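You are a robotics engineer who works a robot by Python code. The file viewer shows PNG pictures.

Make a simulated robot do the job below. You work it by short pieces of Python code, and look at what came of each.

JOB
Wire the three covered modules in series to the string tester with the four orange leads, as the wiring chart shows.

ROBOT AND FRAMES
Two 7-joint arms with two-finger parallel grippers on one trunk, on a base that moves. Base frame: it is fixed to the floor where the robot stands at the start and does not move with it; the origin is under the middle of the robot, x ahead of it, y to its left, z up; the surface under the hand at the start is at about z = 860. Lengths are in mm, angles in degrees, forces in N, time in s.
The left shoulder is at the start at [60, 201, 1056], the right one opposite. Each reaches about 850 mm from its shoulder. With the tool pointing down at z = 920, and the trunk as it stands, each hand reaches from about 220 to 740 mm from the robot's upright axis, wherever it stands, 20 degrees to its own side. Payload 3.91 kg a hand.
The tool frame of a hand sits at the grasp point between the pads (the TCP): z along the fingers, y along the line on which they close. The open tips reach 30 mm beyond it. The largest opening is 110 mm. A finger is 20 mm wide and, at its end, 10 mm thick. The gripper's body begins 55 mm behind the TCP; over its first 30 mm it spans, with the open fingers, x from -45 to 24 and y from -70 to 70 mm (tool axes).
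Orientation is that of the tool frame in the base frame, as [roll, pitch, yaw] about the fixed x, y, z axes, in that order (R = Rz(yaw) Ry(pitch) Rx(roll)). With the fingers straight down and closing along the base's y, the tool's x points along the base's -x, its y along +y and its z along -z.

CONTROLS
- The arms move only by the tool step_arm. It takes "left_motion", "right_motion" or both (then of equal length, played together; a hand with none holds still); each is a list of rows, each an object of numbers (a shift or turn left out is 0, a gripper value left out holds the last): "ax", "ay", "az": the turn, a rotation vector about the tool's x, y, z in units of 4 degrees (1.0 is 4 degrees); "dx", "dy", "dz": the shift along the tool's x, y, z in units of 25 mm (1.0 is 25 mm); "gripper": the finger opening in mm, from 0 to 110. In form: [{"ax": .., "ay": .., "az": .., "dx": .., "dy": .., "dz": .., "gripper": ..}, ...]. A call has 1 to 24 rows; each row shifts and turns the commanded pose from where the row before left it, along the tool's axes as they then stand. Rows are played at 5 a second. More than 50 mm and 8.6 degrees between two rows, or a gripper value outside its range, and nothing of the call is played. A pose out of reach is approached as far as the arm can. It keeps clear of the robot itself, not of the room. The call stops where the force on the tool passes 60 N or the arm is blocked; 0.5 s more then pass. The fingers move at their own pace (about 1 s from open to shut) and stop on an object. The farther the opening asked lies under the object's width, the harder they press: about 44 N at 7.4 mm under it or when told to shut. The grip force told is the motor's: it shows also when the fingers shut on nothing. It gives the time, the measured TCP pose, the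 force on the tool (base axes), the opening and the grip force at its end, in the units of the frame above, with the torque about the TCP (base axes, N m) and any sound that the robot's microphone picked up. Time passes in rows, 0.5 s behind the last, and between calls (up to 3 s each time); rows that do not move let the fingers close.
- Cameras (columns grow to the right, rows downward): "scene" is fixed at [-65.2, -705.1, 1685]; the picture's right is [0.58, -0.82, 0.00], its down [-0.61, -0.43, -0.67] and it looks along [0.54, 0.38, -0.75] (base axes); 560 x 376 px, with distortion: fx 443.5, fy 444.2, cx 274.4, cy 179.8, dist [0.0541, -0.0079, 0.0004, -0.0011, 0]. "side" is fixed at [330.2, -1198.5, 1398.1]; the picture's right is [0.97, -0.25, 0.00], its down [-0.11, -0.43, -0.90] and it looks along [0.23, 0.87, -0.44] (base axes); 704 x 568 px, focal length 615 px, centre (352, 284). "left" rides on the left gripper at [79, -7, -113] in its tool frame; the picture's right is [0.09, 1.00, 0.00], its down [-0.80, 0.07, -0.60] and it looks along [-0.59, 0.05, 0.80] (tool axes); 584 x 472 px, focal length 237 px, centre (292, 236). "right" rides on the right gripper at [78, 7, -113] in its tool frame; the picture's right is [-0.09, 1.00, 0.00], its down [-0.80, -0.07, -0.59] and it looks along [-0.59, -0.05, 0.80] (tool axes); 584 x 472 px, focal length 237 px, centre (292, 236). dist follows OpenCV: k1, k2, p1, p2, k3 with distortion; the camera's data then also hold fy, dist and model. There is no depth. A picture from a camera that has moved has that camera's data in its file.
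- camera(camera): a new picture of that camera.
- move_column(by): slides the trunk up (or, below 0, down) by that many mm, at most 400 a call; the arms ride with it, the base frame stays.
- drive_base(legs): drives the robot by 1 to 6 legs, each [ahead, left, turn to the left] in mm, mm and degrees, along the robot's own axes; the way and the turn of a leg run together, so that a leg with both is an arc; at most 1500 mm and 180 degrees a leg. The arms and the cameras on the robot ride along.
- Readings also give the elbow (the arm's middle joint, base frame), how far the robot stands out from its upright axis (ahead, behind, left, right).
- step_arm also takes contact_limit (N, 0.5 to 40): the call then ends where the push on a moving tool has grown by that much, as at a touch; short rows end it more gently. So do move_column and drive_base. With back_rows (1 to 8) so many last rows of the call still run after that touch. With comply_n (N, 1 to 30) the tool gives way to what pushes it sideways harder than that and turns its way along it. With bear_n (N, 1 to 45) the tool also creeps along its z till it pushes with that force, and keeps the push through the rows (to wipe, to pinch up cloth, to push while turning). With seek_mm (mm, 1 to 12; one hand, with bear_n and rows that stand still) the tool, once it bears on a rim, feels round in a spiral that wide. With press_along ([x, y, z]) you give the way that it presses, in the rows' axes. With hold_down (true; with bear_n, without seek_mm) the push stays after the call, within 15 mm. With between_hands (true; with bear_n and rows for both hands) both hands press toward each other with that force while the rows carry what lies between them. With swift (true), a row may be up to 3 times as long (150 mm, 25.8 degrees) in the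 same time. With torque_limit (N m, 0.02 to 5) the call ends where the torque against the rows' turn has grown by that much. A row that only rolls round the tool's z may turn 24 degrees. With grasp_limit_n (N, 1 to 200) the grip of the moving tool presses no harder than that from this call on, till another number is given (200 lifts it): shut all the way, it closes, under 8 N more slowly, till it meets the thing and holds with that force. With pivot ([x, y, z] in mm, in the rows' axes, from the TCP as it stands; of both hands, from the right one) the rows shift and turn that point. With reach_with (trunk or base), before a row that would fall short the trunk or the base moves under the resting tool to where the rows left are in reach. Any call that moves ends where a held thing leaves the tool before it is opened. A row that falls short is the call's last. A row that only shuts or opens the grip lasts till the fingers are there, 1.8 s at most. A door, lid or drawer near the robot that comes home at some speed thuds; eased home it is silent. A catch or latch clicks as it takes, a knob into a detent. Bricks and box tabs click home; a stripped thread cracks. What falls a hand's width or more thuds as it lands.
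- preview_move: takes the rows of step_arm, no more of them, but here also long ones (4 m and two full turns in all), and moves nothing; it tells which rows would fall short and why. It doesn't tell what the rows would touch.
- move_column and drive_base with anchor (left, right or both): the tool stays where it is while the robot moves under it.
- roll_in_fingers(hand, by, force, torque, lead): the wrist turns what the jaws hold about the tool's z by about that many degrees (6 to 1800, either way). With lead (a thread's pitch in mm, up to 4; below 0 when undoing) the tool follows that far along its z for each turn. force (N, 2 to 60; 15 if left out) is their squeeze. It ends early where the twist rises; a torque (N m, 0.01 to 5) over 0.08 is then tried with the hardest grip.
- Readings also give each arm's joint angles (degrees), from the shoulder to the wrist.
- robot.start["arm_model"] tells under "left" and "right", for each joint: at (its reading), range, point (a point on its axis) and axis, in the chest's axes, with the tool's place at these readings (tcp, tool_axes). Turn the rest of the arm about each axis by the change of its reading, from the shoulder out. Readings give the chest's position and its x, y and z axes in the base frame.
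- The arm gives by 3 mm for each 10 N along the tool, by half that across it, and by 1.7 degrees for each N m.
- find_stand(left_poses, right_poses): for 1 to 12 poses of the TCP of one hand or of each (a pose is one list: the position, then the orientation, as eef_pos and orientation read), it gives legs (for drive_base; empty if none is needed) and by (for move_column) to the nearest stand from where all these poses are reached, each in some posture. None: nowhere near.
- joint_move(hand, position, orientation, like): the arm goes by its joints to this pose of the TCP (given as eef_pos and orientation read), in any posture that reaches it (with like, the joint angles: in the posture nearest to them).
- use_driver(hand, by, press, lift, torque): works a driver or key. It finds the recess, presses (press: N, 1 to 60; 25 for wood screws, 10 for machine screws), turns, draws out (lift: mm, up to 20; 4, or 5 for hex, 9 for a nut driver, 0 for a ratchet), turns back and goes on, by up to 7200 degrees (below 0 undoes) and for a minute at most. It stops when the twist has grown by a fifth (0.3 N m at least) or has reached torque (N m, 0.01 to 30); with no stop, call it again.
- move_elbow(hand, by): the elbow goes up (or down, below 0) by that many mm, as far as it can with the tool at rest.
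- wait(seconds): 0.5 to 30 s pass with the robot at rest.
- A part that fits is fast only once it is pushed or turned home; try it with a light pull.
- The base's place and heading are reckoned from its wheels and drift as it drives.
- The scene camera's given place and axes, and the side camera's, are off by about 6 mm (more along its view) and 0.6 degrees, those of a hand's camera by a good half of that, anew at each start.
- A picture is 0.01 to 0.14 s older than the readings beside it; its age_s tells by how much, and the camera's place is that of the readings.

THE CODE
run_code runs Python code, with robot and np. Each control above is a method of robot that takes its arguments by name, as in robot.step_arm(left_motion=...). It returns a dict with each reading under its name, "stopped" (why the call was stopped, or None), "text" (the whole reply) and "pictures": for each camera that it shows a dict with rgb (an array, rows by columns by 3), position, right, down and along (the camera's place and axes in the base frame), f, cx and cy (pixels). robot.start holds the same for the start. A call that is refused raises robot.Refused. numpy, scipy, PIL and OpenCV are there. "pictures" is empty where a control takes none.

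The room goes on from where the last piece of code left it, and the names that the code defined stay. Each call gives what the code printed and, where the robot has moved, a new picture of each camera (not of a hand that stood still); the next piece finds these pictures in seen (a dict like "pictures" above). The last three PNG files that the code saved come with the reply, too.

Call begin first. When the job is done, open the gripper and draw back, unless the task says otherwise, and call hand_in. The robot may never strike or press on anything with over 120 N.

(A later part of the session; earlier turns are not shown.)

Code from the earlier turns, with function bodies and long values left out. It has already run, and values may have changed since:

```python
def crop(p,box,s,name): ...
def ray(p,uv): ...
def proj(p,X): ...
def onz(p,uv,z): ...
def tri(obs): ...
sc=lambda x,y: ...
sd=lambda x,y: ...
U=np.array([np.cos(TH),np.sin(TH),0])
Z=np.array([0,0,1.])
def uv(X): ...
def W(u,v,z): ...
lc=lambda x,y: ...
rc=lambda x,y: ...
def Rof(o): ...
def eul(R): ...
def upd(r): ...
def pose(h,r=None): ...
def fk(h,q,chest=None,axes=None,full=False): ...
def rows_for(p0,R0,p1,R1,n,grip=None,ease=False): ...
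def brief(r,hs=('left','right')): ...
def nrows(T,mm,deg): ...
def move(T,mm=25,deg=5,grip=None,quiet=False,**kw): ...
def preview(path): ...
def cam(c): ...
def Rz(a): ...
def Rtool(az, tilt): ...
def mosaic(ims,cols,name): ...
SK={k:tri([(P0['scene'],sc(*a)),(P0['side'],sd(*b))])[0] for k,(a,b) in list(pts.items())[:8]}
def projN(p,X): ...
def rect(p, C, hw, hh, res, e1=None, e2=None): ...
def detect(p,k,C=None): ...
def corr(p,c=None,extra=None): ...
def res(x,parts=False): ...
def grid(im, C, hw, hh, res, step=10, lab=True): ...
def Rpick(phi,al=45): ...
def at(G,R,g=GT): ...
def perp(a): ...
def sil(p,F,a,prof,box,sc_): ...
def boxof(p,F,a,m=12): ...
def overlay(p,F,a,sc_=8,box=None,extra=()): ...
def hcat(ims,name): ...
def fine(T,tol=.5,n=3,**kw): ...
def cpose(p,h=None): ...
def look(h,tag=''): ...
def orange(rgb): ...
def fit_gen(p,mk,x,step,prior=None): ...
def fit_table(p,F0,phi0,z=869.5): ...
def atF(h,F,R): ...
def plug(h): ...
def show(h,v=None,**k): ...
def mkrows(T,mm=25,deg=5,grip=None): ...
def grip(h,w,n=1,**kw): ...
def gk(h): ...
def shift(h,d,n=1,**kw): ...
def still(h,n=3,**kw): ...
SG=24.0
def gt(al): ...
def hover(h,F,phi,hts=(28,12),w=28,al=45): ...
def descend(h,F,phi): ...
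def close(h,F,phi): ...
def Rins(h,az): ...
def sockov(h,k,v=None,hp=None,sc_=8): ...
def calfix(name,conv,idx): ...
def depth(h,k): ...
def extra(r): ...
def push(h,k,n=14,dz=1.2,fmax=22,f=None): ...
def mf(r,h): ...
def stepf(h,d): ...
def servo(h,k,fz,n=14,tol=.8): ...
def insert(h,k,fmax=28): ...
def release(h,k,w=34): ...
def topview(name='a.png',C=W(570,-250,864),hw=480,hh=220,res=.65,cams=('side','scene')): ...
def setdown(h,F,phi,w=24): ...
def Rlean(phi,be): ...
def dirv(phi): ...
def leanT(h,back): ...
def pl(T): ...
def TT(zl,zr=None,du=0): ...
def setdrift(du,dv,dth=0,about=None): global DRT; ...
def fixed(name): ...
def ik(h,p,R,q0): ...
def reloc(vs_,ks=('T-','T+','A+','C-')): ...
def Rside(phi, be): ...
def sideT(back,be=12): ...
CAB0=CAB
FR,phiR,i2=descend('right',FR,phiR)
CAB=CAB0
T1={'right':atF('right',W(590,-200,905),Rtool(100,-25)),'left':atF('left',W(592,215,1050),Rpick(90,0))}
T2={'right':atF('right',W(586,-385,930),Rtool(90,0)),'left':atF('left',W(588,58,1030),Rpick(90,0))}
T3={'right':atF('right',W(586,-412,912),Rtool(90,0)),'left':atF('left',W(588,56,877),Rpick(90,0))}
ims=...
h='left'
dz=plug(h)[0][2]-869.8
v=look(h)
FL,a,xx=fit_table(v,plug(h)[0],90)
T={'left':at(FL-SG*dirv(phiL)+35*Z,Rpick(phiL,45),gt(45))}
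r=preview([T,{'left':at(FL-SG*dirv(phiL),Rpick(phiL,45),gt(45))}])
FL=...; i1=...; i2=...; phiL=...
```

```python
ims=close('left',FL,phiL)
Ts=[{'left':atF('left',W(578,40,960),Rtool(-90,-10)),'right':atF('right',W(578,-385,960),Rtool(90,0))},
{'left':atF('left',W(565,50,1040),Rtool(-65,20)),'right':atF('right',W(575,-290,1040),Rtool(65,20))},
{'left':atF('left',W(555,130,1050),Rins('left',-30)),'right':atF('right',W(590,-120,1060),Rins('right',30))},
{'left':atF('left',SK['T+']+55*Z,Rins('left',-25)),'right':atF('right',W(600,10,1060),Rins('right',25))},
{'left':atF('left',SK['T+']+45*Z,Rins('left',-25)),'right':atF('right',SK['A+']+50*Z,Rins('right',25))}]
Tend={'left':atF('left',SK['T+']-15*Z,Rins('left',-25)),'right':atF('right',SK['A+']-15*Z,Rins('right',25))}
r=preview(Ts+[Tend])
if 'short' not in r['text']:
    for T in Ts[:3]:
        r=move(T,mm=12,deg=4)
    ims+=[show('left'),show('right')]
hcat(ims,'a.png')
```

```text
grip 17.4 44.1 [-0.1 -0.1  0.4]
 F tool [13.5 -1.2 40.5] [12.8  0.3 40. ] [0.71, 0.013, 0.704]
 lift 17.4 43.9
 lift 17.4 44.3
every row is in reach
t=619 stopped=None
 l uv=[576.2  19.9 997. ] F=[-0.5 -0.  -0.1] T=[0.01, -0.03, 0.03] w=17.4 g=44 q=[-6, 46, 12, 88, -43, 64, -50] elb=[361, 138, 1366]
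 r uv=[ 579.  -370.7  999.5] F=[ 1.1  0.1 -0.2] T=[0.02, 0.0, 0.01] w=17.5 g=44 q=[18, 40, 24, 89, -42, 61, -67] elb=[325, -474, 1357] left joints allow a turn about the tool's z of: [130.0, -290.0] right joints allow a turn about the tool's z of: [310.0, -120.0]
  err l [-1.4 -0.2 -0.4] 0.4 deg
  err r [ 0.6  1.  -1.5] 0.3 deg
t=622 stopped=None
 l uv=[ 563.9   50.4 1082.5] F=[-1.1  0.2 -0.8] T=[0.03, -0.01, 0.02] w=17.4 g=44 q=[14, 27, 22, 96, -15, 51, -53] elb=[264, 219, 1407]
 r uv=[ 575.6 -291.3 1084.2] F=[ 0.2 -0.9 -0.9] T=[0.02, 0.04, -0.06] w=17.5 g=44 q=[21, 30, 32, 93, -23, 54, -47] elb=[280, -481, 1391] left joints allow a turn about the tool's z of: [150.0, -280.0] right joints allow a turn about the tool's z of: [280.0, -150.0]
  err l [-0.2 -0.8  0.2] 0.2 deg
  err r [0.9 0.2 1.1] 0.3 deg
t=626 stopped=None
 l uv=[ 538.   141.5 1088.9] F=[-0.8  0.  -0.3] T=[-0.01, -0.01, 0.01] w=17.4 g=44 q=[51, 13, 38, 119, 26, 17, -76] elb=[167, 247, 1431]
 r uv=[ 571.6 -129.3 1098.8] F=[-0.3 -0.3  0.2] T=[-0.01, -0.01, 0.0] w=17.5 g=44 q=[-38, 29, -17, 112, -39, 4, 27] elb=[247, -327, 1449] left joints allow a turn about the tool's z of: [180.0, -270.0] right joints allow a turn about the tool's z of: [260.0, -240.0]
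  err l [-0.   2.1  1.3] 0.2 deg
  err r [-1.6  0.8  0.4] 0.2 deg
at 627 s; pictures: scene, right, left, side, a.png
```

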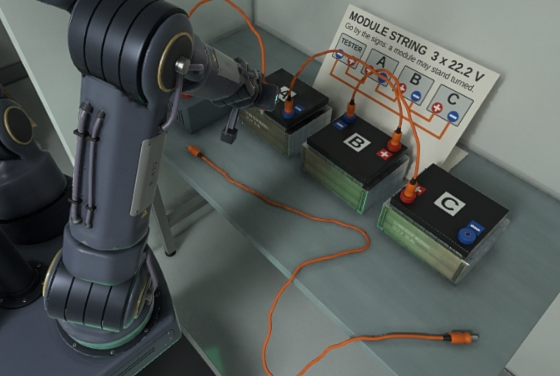

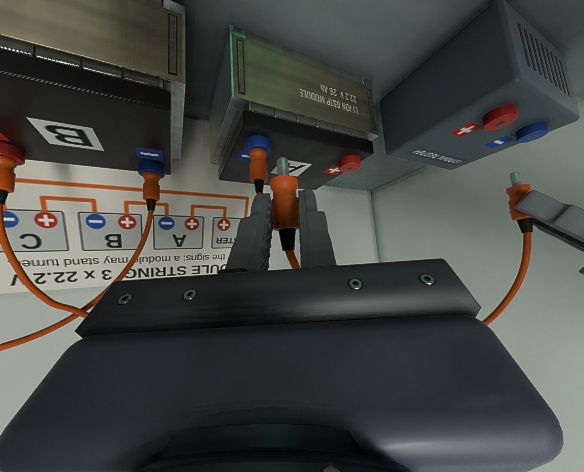

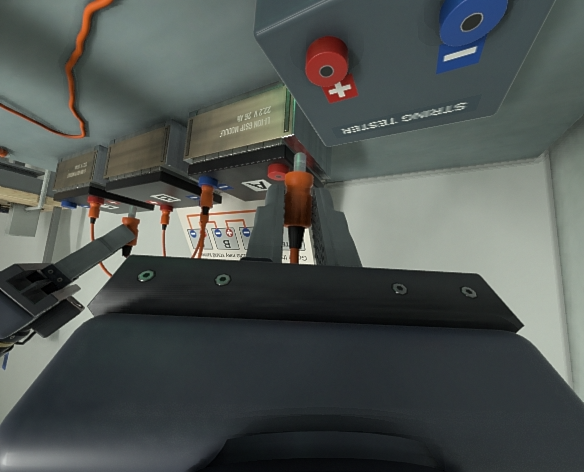

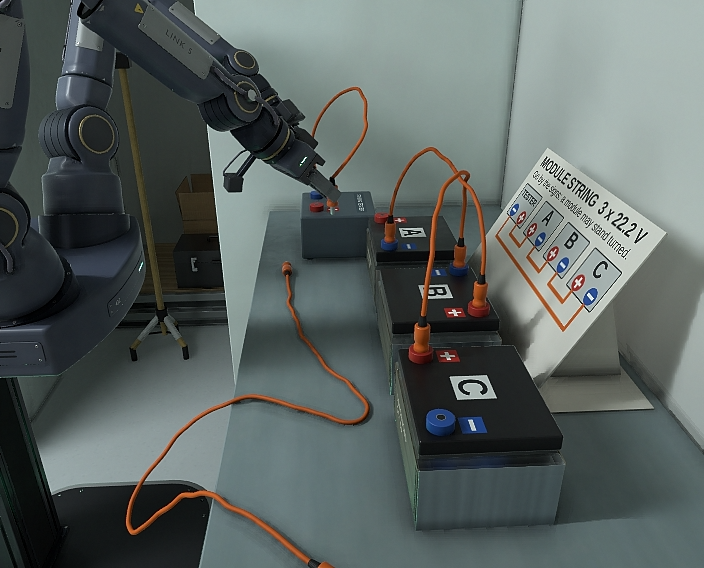

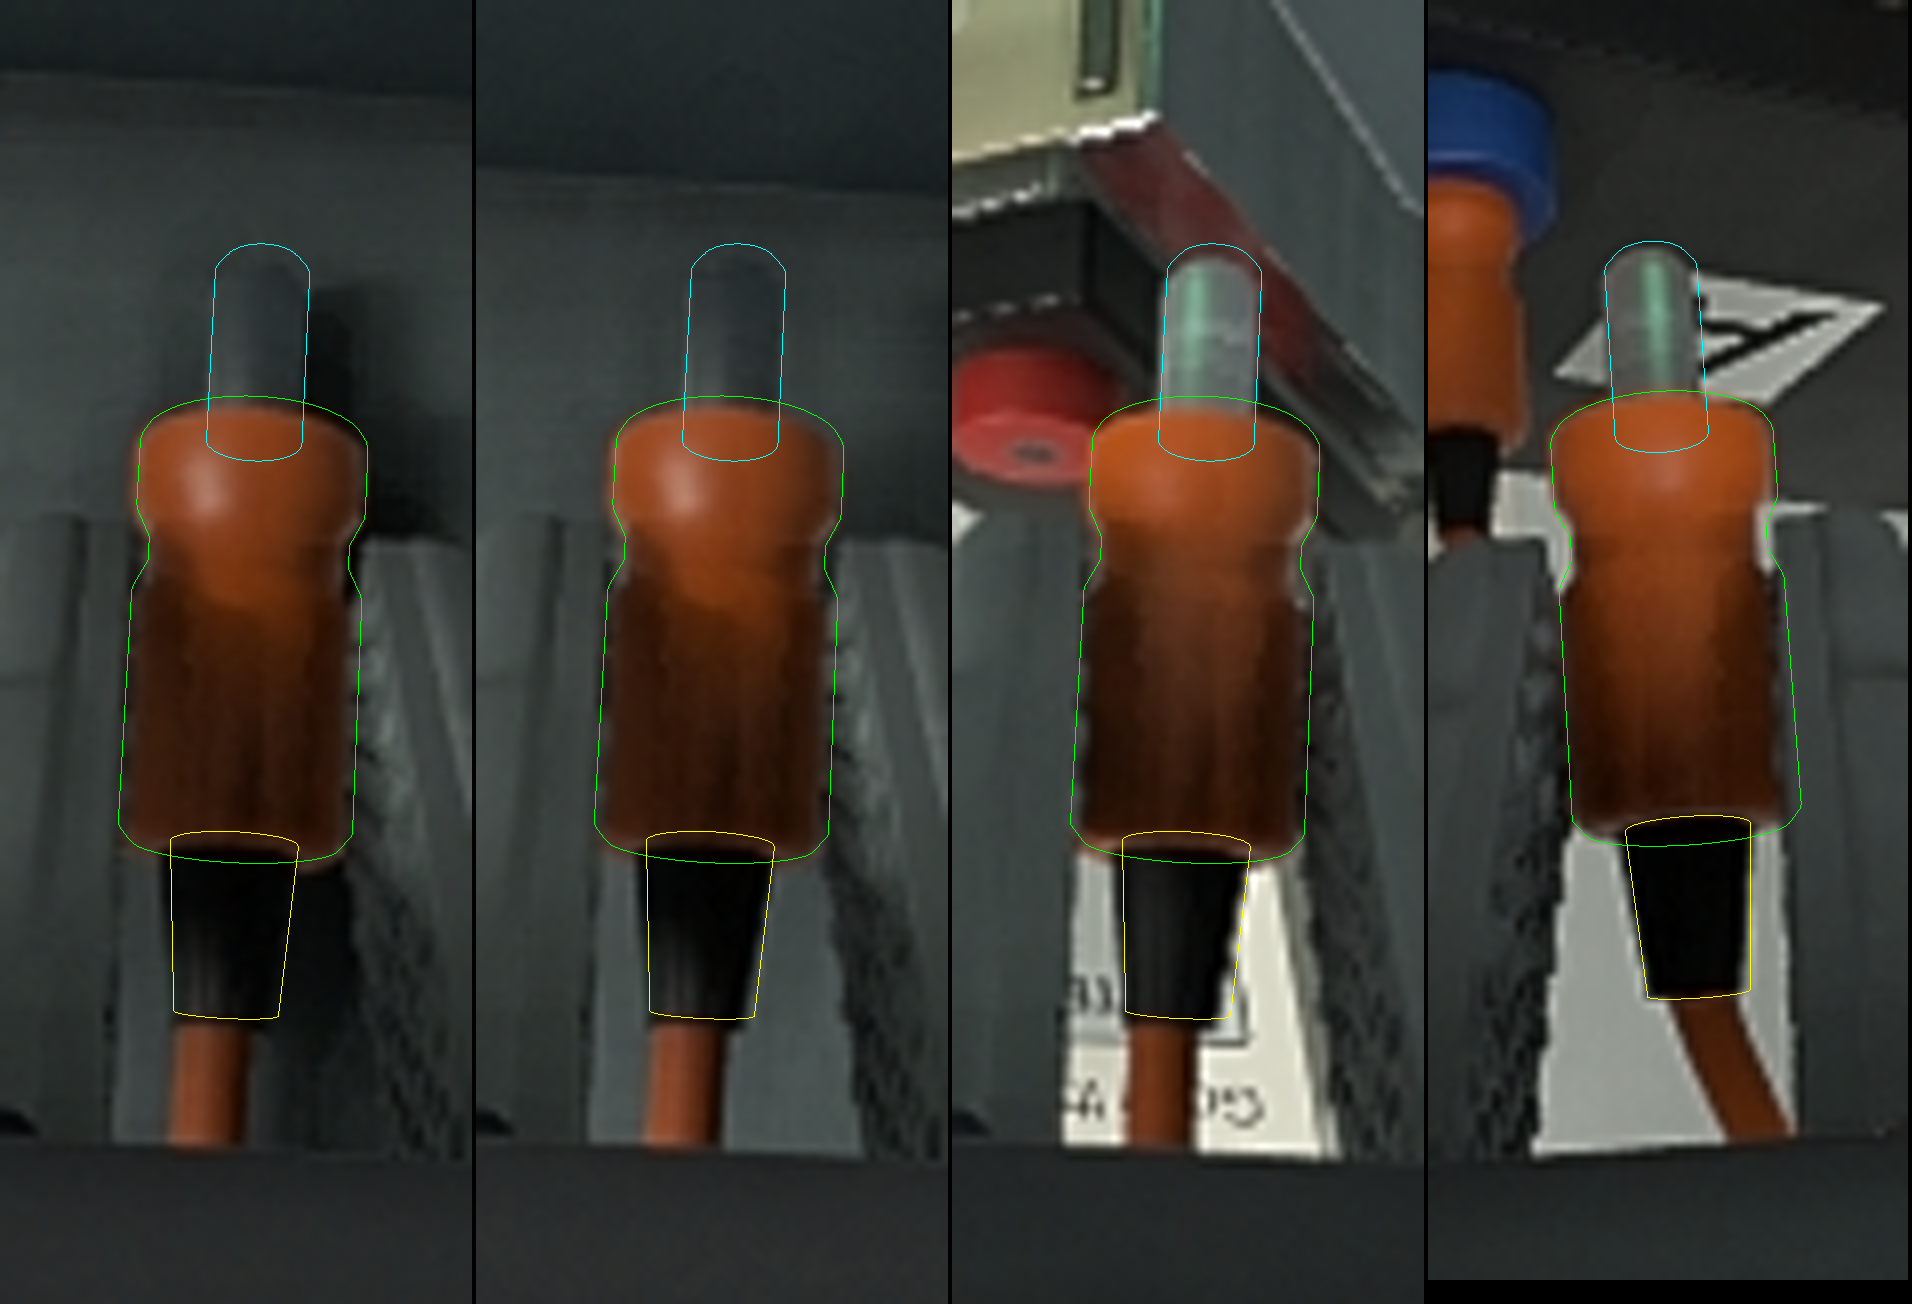

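```python
r=upd(robot.move_column(by=-70,anchor='both'));brief(r)
r=preview(Ts[3:]+[Tend])
if 'short' not in r['text']:
    move(Ts[3],mm=12,deg=4,contact_limit=6);move(Ts[4],mm=12,deg=4,contact_limit=6)
    look('left');look('right')
    move({'left':atF('left',SK['T+']+22*Z,Rins('left',-25)),'right':atF('right',SK['A+']+22*Z,Rins('right',25))},mm=6,contact_limit=5)
    vl=look('left');vr=look('right');vs=fixed('side')
    for h,k,v in(('left','T+',vl),('right','A+',vr)):
        d=detect(v,k);F,a=plug(h);print(k,'seen-map',uv(d['X']-SK[k]),'hole-tip',uv(d['X']-F-15*a))
    ims=[sockov('left','T+',vl,sc_=7),sockov('right','T+',vs,'left',14),sockov('right','A+',vr,sc_=7),sockov('left','A+',vl,'right',10),sockov('right','A+',vs,'right',14)]
    hcat(ims,'d.png')
```

```text
t=628 stopped=None
 l uv=[ 540.2  140.4 1089.6] F=[ 0.2  0.5 -0.4] T=[0.0, 0.0, 0.04] w=17.4 g=43 q=[47, 4, 36, 113, 23, 29, -66] elb=[135, 211, 1379]
 r uv=[ 572.8 -130.7 1098.7] F=[-0.5 -0.4 -0.2] T=[0.01, 0.05, -0.01] w=17.5 g=44 q=[-30, 21, -3, 107, -36, 18, 22] elb=[223, -374, 1384]
every row is in reach
t=634 stopped=None
 l uv=[ 544.3  153.1 1063.6] F=[-0.6 -0.4  0.5] T=[-0.04, -0.01, -0.01] w=17.4 g=44 q=[48, 6, 35, 116, 23, 22, -65] elb=[145, 219, 1374]
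 r uv=[ 581.7    1.9 1096.5] F=[-0.1  0.8 -0.6] T=[0.02, -0.01, 0.03] w=17.5 g=44 q=[-52, 38, -13, 92, -42, 25, 46] elb=[247, -257, 1375] left joints allow a turn about the tool's z of: [180.0, -240.0] right joints allow a turn about the tool's z of: [210.0, -230.0]
  err l [-0.4  0.7 -2. ] 0.4 deg
  err r [-0.7  0.5 -1.9] 0.4 deg
t=638 stopped=None
 l uv=[ 544.1  152.  1057.3] F=[-0.   0.1 -1.1] T=[-0.04, 0.03, -0.01] w=17.4 g=44 q=[47, 7, 34, 116, 23, 20, -65] elb=[149, 224, 1373]
 r uv=[ 674.8   23.8 1075.5] F=[ 1.1 -0.1 -1.5] T=[0.02, -0.03, 0.04] w=17.5 g=44 q=[-40, 51, -6, 71, -37, 29, 34] elb=[321, -234, 1323] left joints allow a turn about the tool's z of: [180.0, -250.0] right joints allow a turn about the tool's z of: [200.0, -220.0]
  err l [-0.5 -0.5  1.7] 0.4 deg
  err r [ 1.3 -0.2  0.5] 0.4 deg
t=640 stopped=None
 l uv=[ 545.   152.1 1033.1] F=[ 0.4  0.3 -0.1] T=[0.01, 0.0, -0.03] w=17.4 g=44 q=[48, 10, 35, 118, 22, 16, -67] elb=[163, 237, 1366]
 r uv=[ 671.6   24.2 1046. ] F=[ 1.4  0.6 -0.7] T=[0.03, 0.0, 0.01] w=17.5 g=44 q=[-42, 53, -9, 74, -38, 24, 37] elb=[321, -223, 1321] left joints allow a turn about the tool's z of: [180.0, -260.0] right joints allow a turn about the tool's z of: [200.0, -220.0]
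  err l [ 0.4 -0.4  0.5] 0.4 deg
  err r [-1.8  0.2 -1. ] 0.5 deg
T+ seen-map [-1.8  0.2  0. ] hole-tip [-1.5 -0.1 -7.3]
A+ seen-map [-3. -1.  0.] hole-tip [-1.2 -0.6 -6.5]
at 640 s; pictures: scene, right, left, side
```

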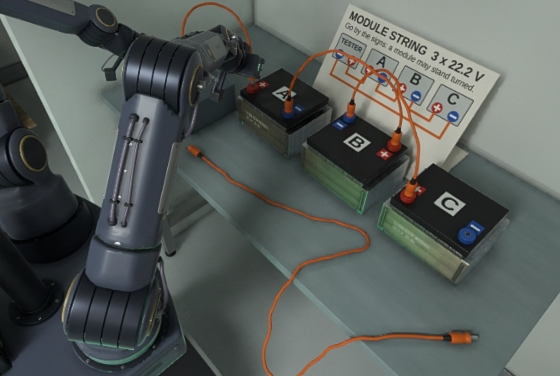

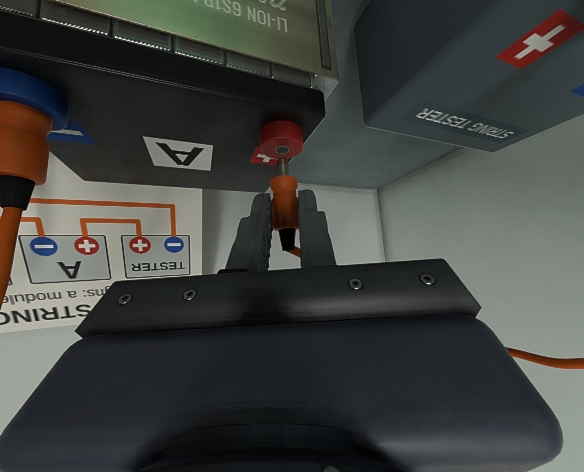

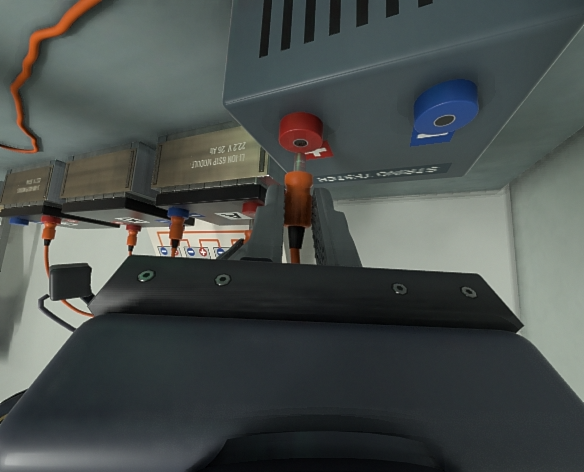

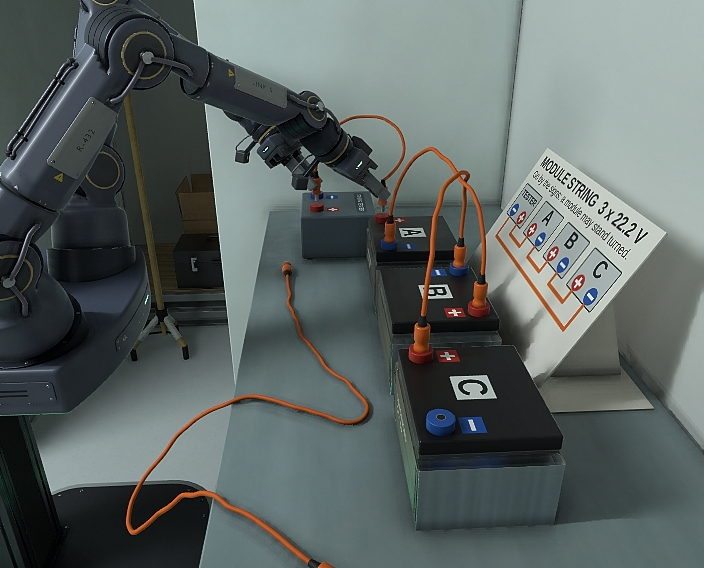

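View /workdir/runs/start0/d.png

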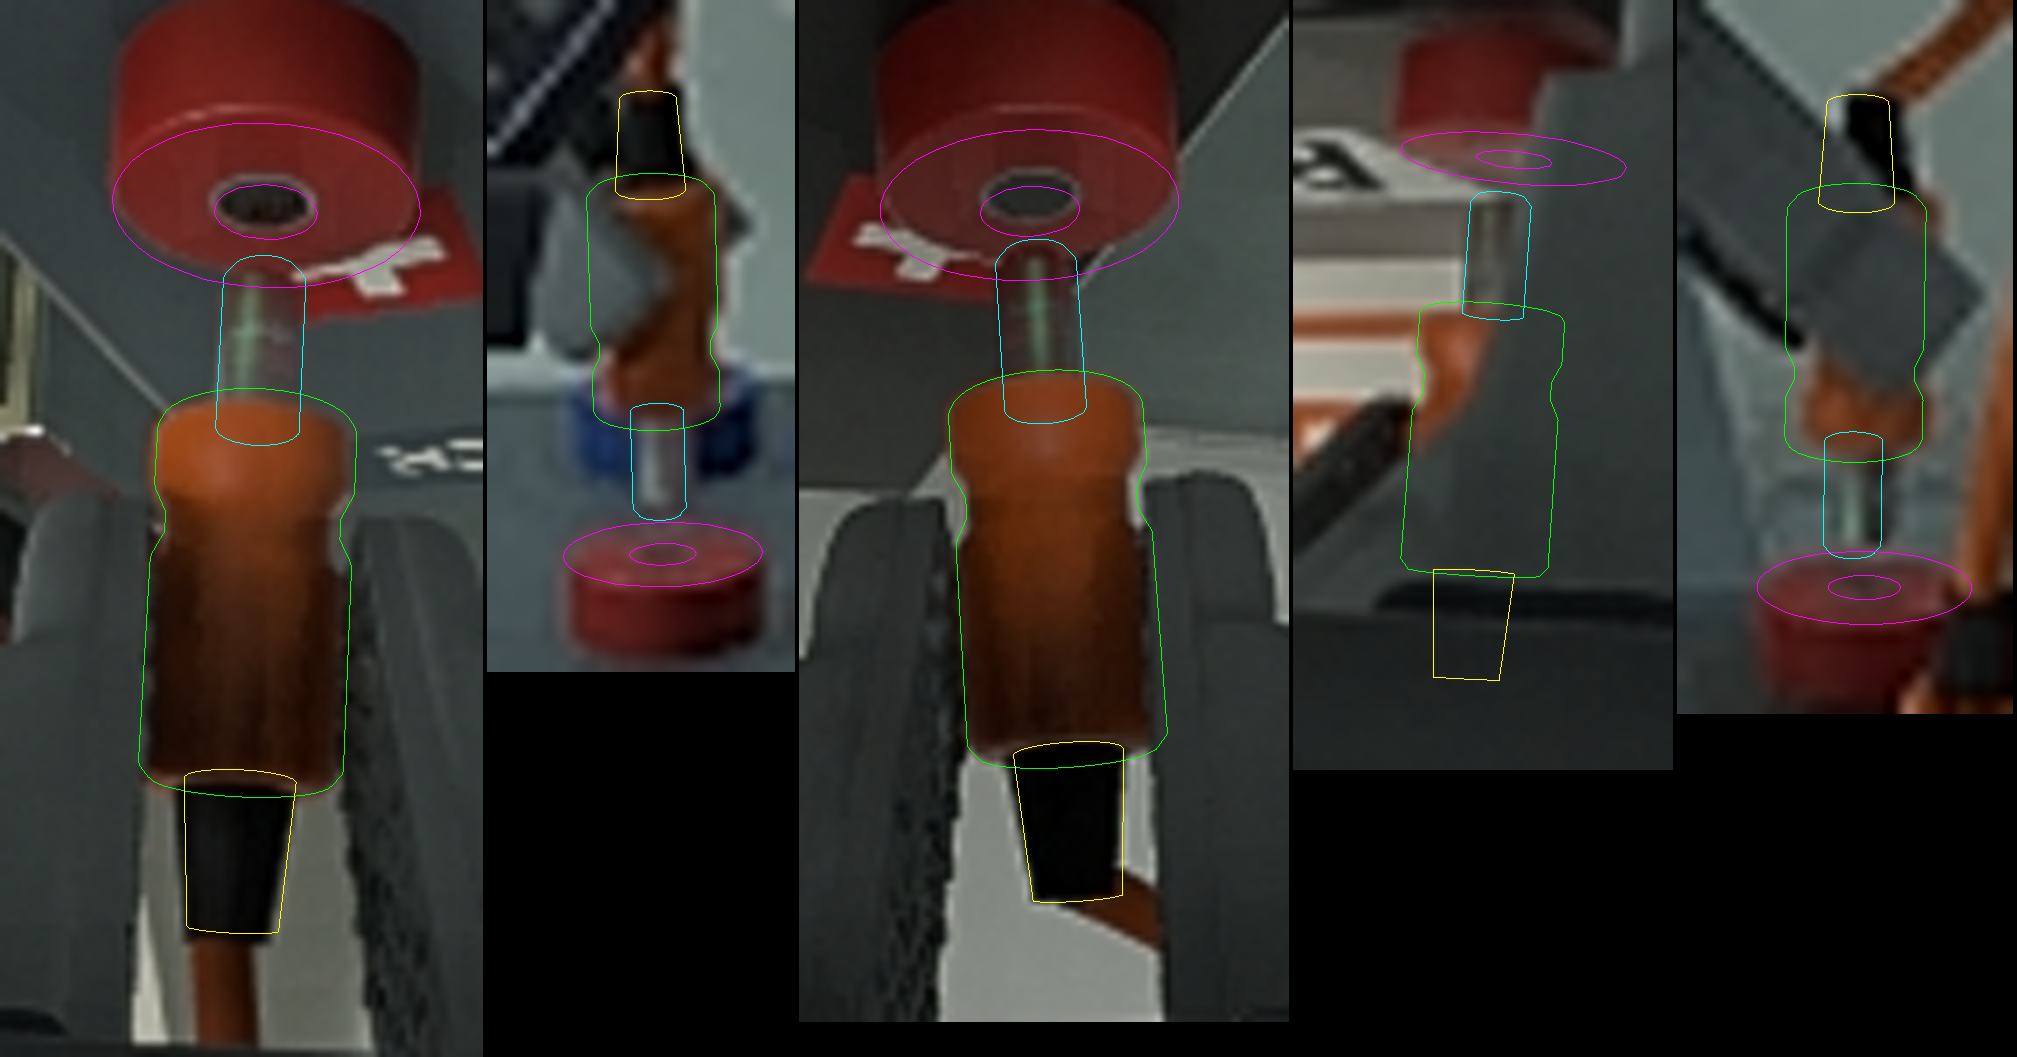

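```python
shift('left',0.4*U)
okL=insert('left','T+');print(okL)
if okL:
    vl=look('left');iL=sockov('left','T+',vl,sc_=7)
    release('left','T+')
    okR=insert('right','A+');print(okR)
    vr=look('right');iR=sockov('right','A+',vr,sc_=7)
    if okR: release('right','A+')
    hcat([iL,iR],'a.png')
```

```text
0 [-0.6  0.8 20.4] [-0.3  0.2 -0.3] [-0.03, 0.03, -0.01] 17.4 
1 [-0.4  0.3 19.5] [-0.3  0.1 -0.4] [-0.01, 0.0, 0.01] 17.4 
2 [-1.6  1.3 17.8] [-0.1 -0.  -0.5] [0.0, 0.03, -0.02] 17.4 
3 [ 0.5  0.9 15.4] [0.1 0.5 0.1] [-0.01, 0.04, 0.0] 17.4 
4 [-1.5  0.1 13.9] [-0.2  0.1 -0.2] [0.0, 0.03, -0.01] 17.4 
5 [-0.5  1.2 13.1] [-0.2 -0.3 -0. ] [0.0, 0.0, 0.02] 17.4 
6 [-1.   0.2 11.3] [ 0.2 -0.3 -0.1] [0.01, 0.01, 0.02] 17.4 
7 [-1.1  0.7 10.1] [ 1.7 -0.3  1.3] [-0.03, -0.11, 0.03] 17.4 
8 [-0.9  1.2  9.2] [ 1.  -1.1  3.5] [-0.13, -0.08, -0.02] 17.4 
9 [-0.2  0.2  7.7] [ 0.4 -1.1  5.9] [-0.14, -0.08, 0.02] 17.4 
10 [-0.7  0.5  5. ] [-0.3 -0.6  4.3] [-0.14, -0.07, -0.03] 17.4 
11 [-0.6  1.1  5.4] [-1.2 -0.6  6.3] [-0.08, -0.08, -0.03] 17.4 
12 [0.4 0.9 3.5] [-2.4 -0.5  9.1] [-0.12, -0.03, -0.02] 17.4 
13 [-0.5 -0.4  2.5] [-3.  -0.1 12.9] [-0.15, -0.07, 0.0] 17.4 
14 [-0.3  0.6  1.2] [-1.7  0.3 16.4] [-0.18, -0.16, -0.06] 17.4 
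15 [-0.2  0.5  0.8] [-1.6  0.4 18.5] [-0.18, -0.19, 0.03] 17.4 
16 [ 0.2  0.1 -2.2] [-1.   0.6 14.9] [-0.22, -0.18, 0.04] 17.4 snap
17 [ 0.2  0.1 -2.3] [-1.6  0.2 19.1] [-0.3, -0.19, 0.0] 17.4 
True
   [ 0.1  0.  -2.2] [-0.5  0.6 11.5] [-0.2, -0.19, 0.01] 
   [ 0.1  0.  -2.3] [ 2.3 -0.9  3.8] [-0.18, -0.19, 0.0] 
   [ 0.2  0.  -2.3] [ 4.4 -1.5 -3.7] [-0.13, -0.17, -0.03] 
   [ 0.1  0.1 -2.2] [ 2.5 -0.3 -2.6] [-0.08, -0.13, 0.01] 
   [ 0.3  0.1 -2.2] [ 3.2  0.  -5.5] [-0.03, -0.08, 0.02] 
   [ 0.2  0.  -2.2] [ 0.7  1.2 -3.8] [0.04, -0.03, 0.02] 
   [ 0.2  0.1 -2.1] [-0.   2.1 -1.1] [0.07, -0.08, 0.06] 
   [ 0.2  0.1 -2.2] [ 0.1 -0.3  2.4] [-0.03, -0.11, 0.01] 
   [ 0.1  0.  -2.2] [-1.1  0.1 -0.2] [-0.03, 0.0, -0.02] 
t=668 stopped=None
 l uv=[ 544.5  153.2 1008.9] F=[ 0.8  0.1 -0.1] T=[0.02, -0.01, 0.02] w=34.3 g=0 q=[50, 14, 36, 119, 23, 12, -71] elb=[176, 256, 1352] left joints allow a turn about the tool's z of: [190.0, -280.0]
0 [-1.  -0.9 19.3] [ 0.7 -0.  -0.4] [0.02, 0.02, -0.04] 17.5 
1 [-1.9 -0.  18.9] [ 0.   0.3 -0.8] [0.01, 0.04, 0.01] 17.5 
2 [-1.5 -2.5 18. ] [ 0.2 -0.  -0.3] [0.0, 0.05, -0.02] 17.5 
3 [-0.4 -0.4 16.3] [-0.2 -0.3 -0.5] [0.02, 0.02, 0.02] 17.5 
4 [-0.1 -0.9 14.6] [-0.   0.1 -0.6] [0.0, 0.0, 0.0] 17.5 
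5 [-0.2 -1.7 11.8] [-0.5  0.   0.2] [-0.02, 0.05, 0.0] 17.5 
6 [-1.8 -0.4 11.1] [-1.6 -0.5  1.3] [0.0, 0.07, 0.01] 17.5 
7 [-2.1  0.1  9.9] [-0.   0.3  2.6] [0.06, -0.05, -0.02] 17.5 
8 [-1.2 -1.1  9.7] [-1.2 -0.6  4.6] [0.02, 0.0, 0.0] 17.5 
9 [-0.8 -0.8  8.9] [-0.2  0.6  6. ] [0.06, -0.14, 0.03] 17.5 
10 [-1.7 -0.6  6.2] [-0.7 -0.4  4.2] [0.03, -0.03, -0.01] 17.5 
11 [-1.9 -1.   5. ] [0.2 0.  4.9] [0.05, -0.1, 0.02] 17.5 
12 [-0.2  0.5  4.4] [0.2 0.1 7.6] [0.05, -0.15, 0.02] 17.5 
13 [-0.7 -0.9  4.1] [-2.  -1.2 10.7] [0.07, -0.2, -0.01] 17.5 
14 [-0.8 -1.   3.8] [-1.6 -0.5 12.3] [0.05, -0.18, -0.02] 17.5 
15 [-0.6  0.1  4. ] [-1.6 -0.7 14.2] [0.05, -0.22, 0.01] 17.5 
16 [-2.7 -0.4  2.6] [-1.9 -1.2 17.1] [0.03, -0.19, -0.03] 17.5 
17 [-1.1  0.1 -1.4] [ 0.2  0.3 14.3] [0.12, -0.27, -0.03] 17.5 snap
18 [-1.2 -0.1 -1.5] [ 0.3  0.2 15.6] [0.07, -0.26, -0.03] 17.5 
19 [-1.2 -0.1 -1.5] [ 0.  -0.2 20.4] [-0.04, -0.27, -0.04] 17.5 
True
   [-1.  -0.1 -1.5] [-1.5 -0.7 16.1] [0.02, -0.22, 0.01] 
   [-1.  -0.  -1.5] [ 1.   1.3 10.7] [0.06, -0.18, 0.03] 
   [-1.   0.  -1.5] [0.  0.9 5.9] [0.1, -0.14, 0.01] 
   [-1.5 -0.6 -2. ] [2.8 0.6 1.6] [0.02, -0.11, 0.01] 
   [-1.4 -0.5 -2. ] [ 2.9  0.8 -1.4] [0.02, -0.13, -0.02] 
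   [-1.5 -0.6 -2. ] [ 2.2  1.3 -2.7] [0.04, -0.07, 0.02] 
   [-1.5 -0.4 -2. ] [ 2.3  1.6 -4.8] [0.07, -0.04, 0.01] 
   [-1.5 -0.6 -2. ] [-0.8 -0.1 -7. ] [-0.02, 0.17, 0.01] 
   [-0.9 -0.9 -0.2] [-2.7 -0.8 -7.3] [-0.03, 0.24, -0.01] 
   [-0.9 -0.9 -0.2] [-0.4  0.2 -4.7] [-0.01, 0.11, 0.0] 
   [-1.1 -1.  -0.3] [0.  0.1 1.7] [0.07, -0.05, 0.03] 
   [-1.2 -0.1 -0.9] [0.5 0.5 2.5] [0.04, -0.09, -0.01] 
   [-1.  -0.  -0.9] [-0.8 -0.2  0.8] [0.01, 0.02, 0.01] 
t=702 stopped=None
 r uv=[ 672.4   23.9 1024.1] F=[ 0.6 -0.1 -0.3] T=[0.01, 0.01, 0.0] w=34.0 g=0 q=[-42, 55, -11, 75, -38, 21, 39] elb=[325, -213, 1314] right joints allow a turn about the tool's z of: [200.0, -230.0]
at 702 s; pictures: scene, right, left, side, a.png
```

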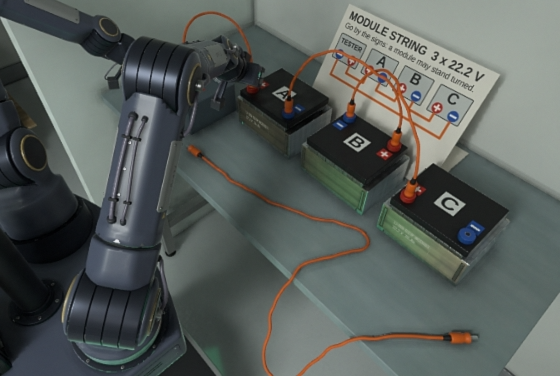

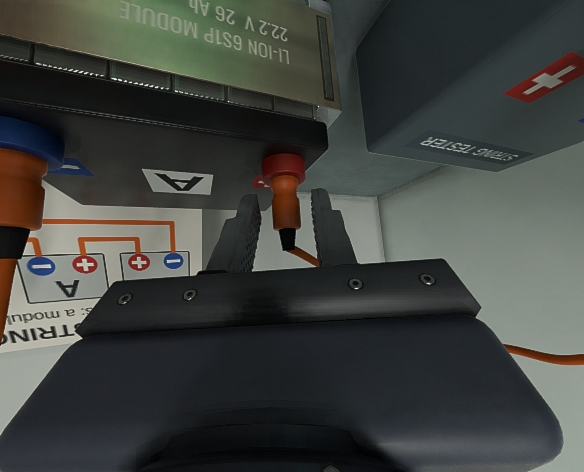

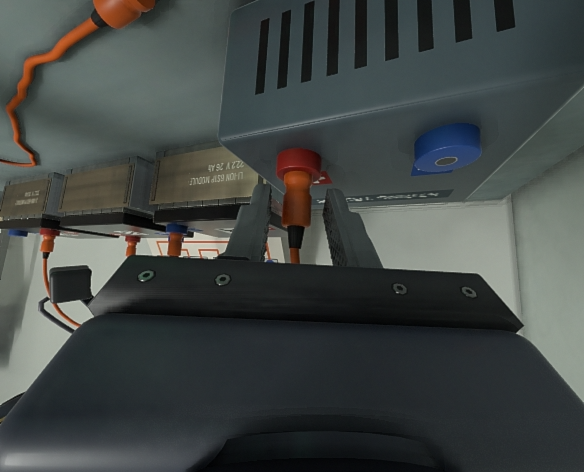

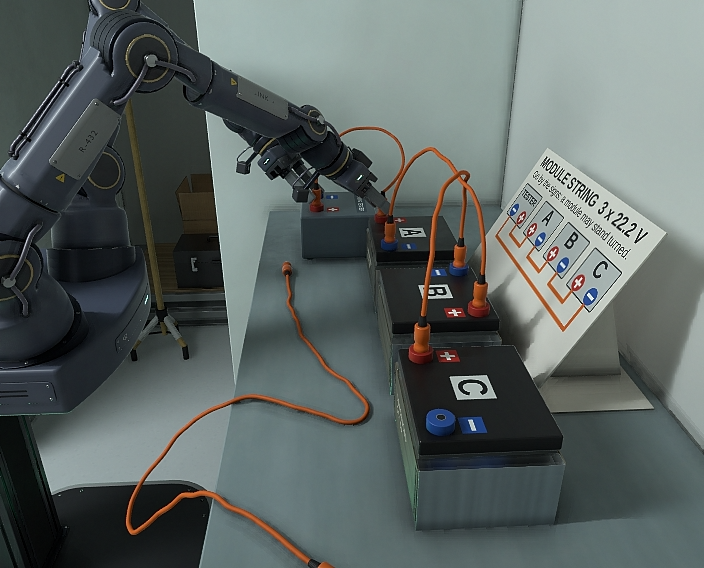

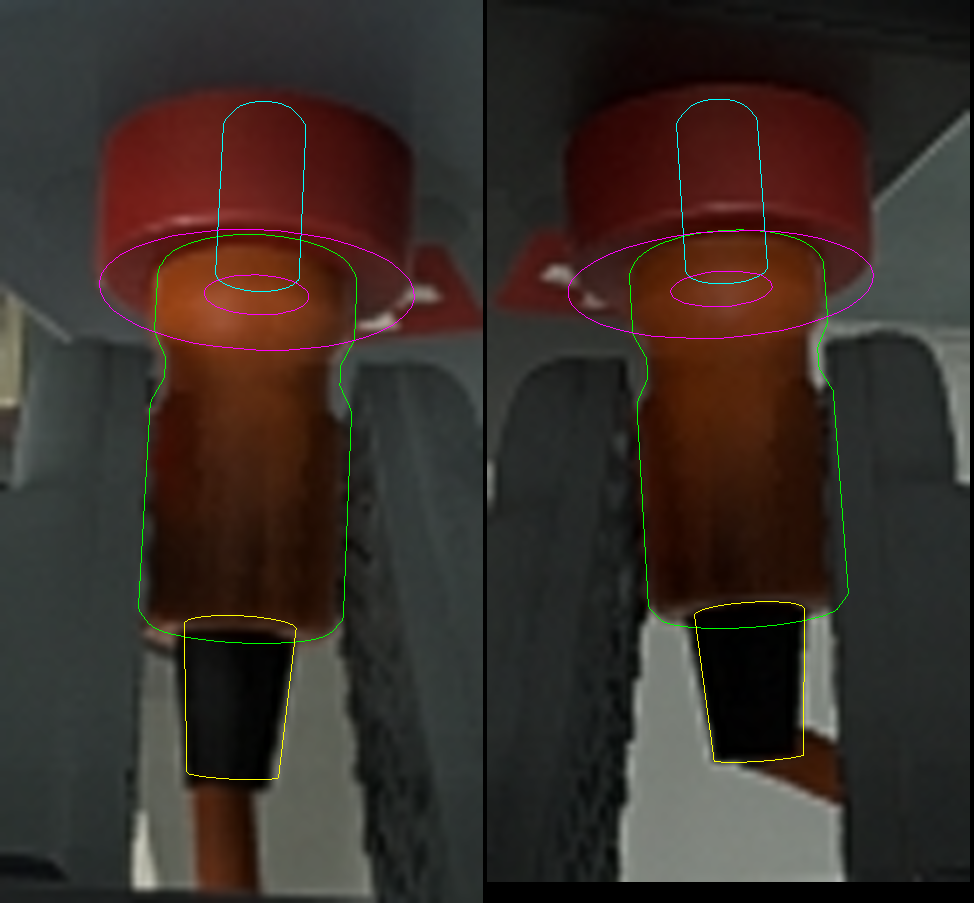

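```python
for h in ('left','right'):
    p,R=pose(h)
    r=move({h:(p-60*R[:,2],R)},mm=10,contact_limit=5)
for h in ('left','right'):
    p,R=pose(h); print(h,uv(p),np.round(R,2))
```

```text
t=704 stopped=None
 l uv=[ 507.1  169.3 1050.7] F=[ 0.1 -0.2  0.9] T=[0.02, 0.0, -0.02] w=34.3 g=0 q=[62, 1, 42, 121, 36, 24, -82] elb=[123, 205, 1385] left joints allow a turn about the tool's z of: [90.0, -250.0]
  err l [ 1.4 -1.2  0.3] 0.0 deg
t=707 stopped=None
 r uv=[ 633.2    4.1 1067.5] F=[-0.4  0.   0.1] T=[-0.02, -0.01, -0.04] w=34.0 g=0 q=[-45, 45, -11, 83, -40, 23, 40] elb=[288, -243, 1350] right joints allow a turn about the tool's z of: [210.0, -230.0]
  err r [-0.6 -1.8  1. ] 0.0 deg
left [ 505.6  170.1 1049.3] [[-0.6  0.6  0.6]
 [ 0.4  0.8 -0.4]
 [-0.7  0.  -0.7]]
right [ 633.2    4.1 1067.5] [[-0.7 -0.2  0.7]
 [-0.2  1.   0.2]
 [-0.7 -0.  -0.7]]
at 707 s; pictures: scene, right, left, side
```

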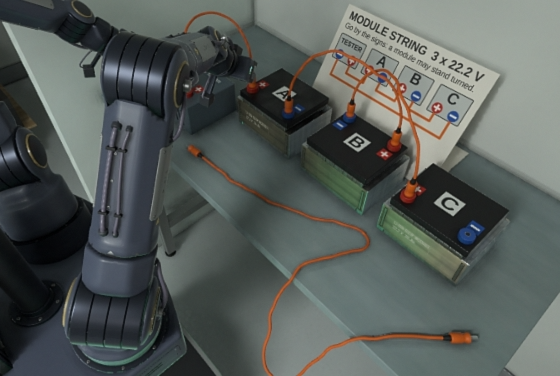

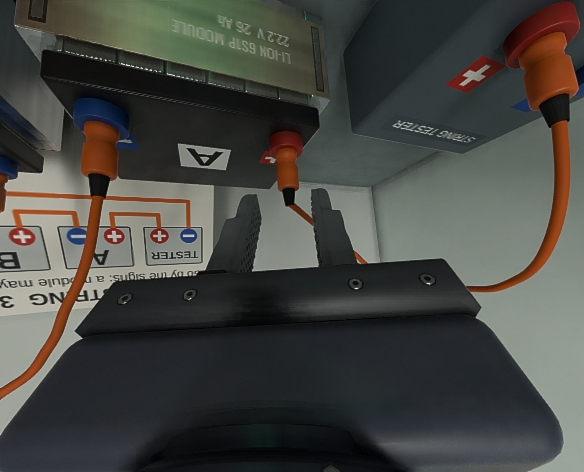

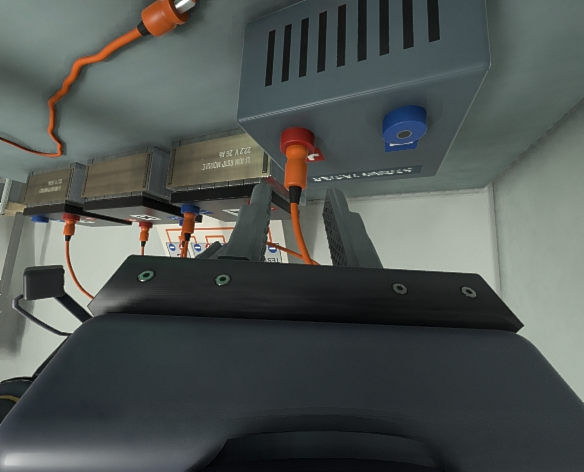

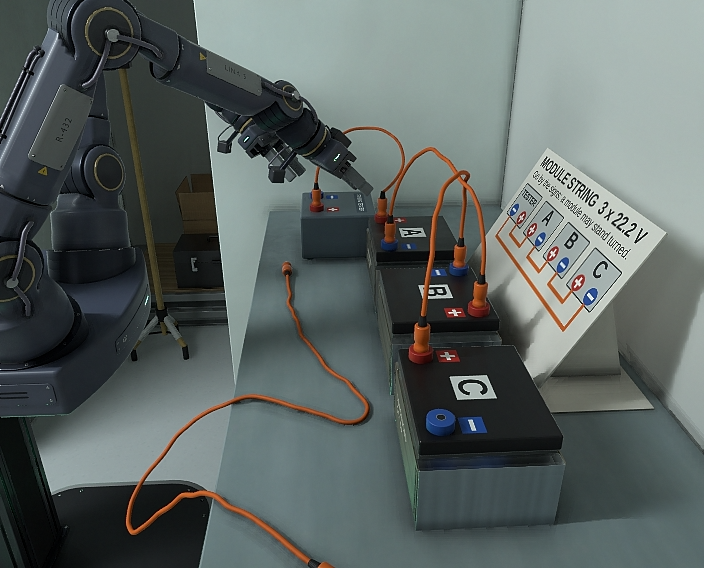

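```python
pl,Rl=pose('left');pr,Rr=pose('right')
r=move({'left':(W(450,190,1110),Rl),'right':(W(520,-50,1150),Rr)},mm=20,contact_limit=8)
r=move({'right':(W(470,-420,1150),Rtool(0,20))},mm=30)
FR=W(587,-697,869.5);phr=-42
FL=W(495,60,869.5);phl=94
print('--right pick')
r=preview([{'right':(W(480,-550,1080),Rtool(60,0))},{'right':(W(500,-600,1030),Rtool(138,0))},{'right':at(FR-SG*dirv(phr)+60*Z,Rpick(phr,45),gt(45))},{'right':at(FR-SG*dirv(phr),Rpick(phr,45),gt(45))}])
r=preview([{'right':(W(480,-550,1080),Rtool(-90,0))},{'right':(W(500,-600,1030),Rtool(-180,0))},{'right':(W(500,-600,1030),Rtool(-222,0))},{'right':at(FR-SG*dirv(phr)+60*Z,Rpick(phr,45),gt(45))},{'right':at(FR-SG*dirv(phr),Rpick(phr,45),gt(45))}])
print('--right ins')
for az in(-30,-15,0,20):
    r=preview([{'right':atF('right',SK['C-']+70*Z,Rins('right',az))},{'right':atF('right',SK['C-']-3*Z,Rins('right',az))}])
print('--left ins')
for az in(-20,-10,0):
    r=preview([{'left':atF('left',SK['T-']+70*Z,Rins('left',az))},{'left':atF('left',SK['T-']-3*Z,Rins('left',az))}])
```

```text
t=714 stopped=None
 l uv=[ 451.6  189.2 1110.2] F=[ 0.5 -0.8  0.4] T=[0.0, -0.02, 0.03] w=34.3 g=0 q=[66, -17, 32, 121, 45, 47, -88] elb=[83, 106, 1402]
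 r uv=[ 519.9  -48.8 1149.7] F=[-0.4  0.2  0.9] T=[-0.02, 0.02, 0.01] w=34.0 g=0 q=[-56, 22, -13, 102, -42, 32, 44] elb=[189, -330, 1397] left joints allow a turn about the tool's z of: [90.0, -280.0] right joints allow a turn about the tool's z of: [190.0, -230.0]
  err l [ 1.6 -0.8  0.2] 0.2 deg
  err r [-0.1  1.2 -0.3] 0.0 deg
t=718 stopped=None
 r uv=[ 471.3 -420.2 1148.4] F=[-0.5 -0.  -0.5] T=[0.01, 0.0, 0.02] w=34.0 g=0 q=[-31, -6, -28, 103, -25, 63, 7] elb=[91, -450, 1376] right joints allow a turn about the tool's z of: [160.0, -180.0]
  err r [ 1.3 -0.2 -1.6] 0.2 deg
--right pick
every row is in reach
every row is in reach
--right ins
every row is in reach
every row is in reach
every row is in reach
every row is in reach
--left ins
every row is in reach
every row is in reach
every row is in reach
at 718 s; pictures: scene, right, left, side
```

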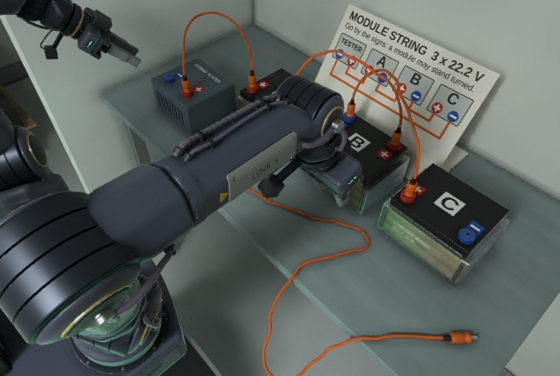

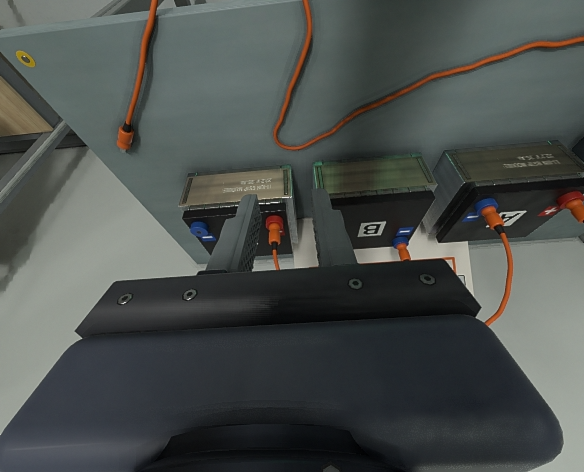

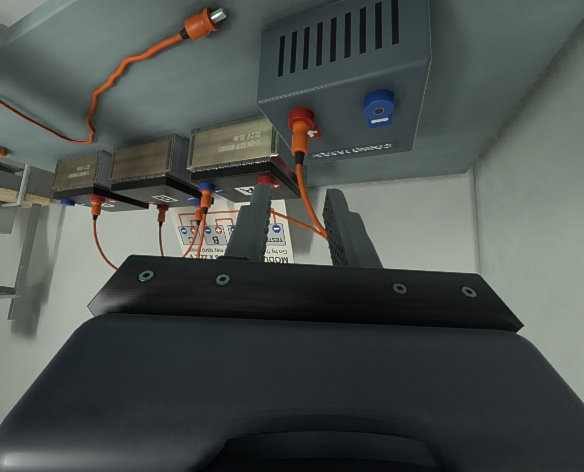

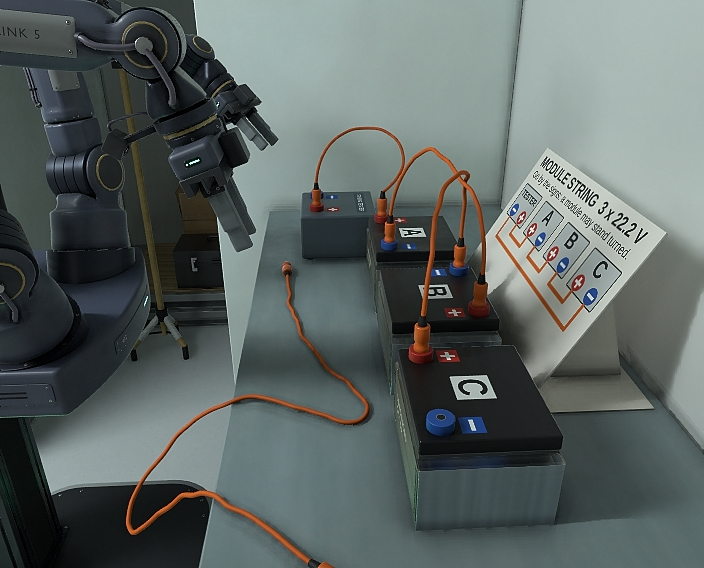

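```python
CAB=CAB0
r=move({'right':(W(480,-550,1080),Rtool(60,0))},mm=25,deg=6,quiet=True)
r=move({'right':(W(510,-620,1030),Rtool(138,0))},mm=25,deg=6,quiet=True)
r=move({'right':at(FR-SG*dirv(phr)+70*Z,Rpick(phr,45),gt(45))},mm=20,deg=5,grip={'right':28})
v=look('right');FR,a,xx=fit_table(v,FR,phr);phr=xx[2];print(xx)
hcat([overlay(v,FR,a)],'a.png')
```

```text
t=726 stopped=None
 r uv=[ 559.  -671.3  959.6] F=[-0.1 -0.1 -0.1] T=[0.02, -0.03, -0.01] w=28.1 g=0 q=[2, 32, -43, 100, -26, -3, -147] elb=[296, -429, 1333] right joints allow a turn about the tool's z of: [360.0, -140.0]
  err r [0.4 0.2 0.7] 0.4 deg
[ 585.  -699.5  -42. ]
at 726 s; pictures: scene, right, side, a.png
```

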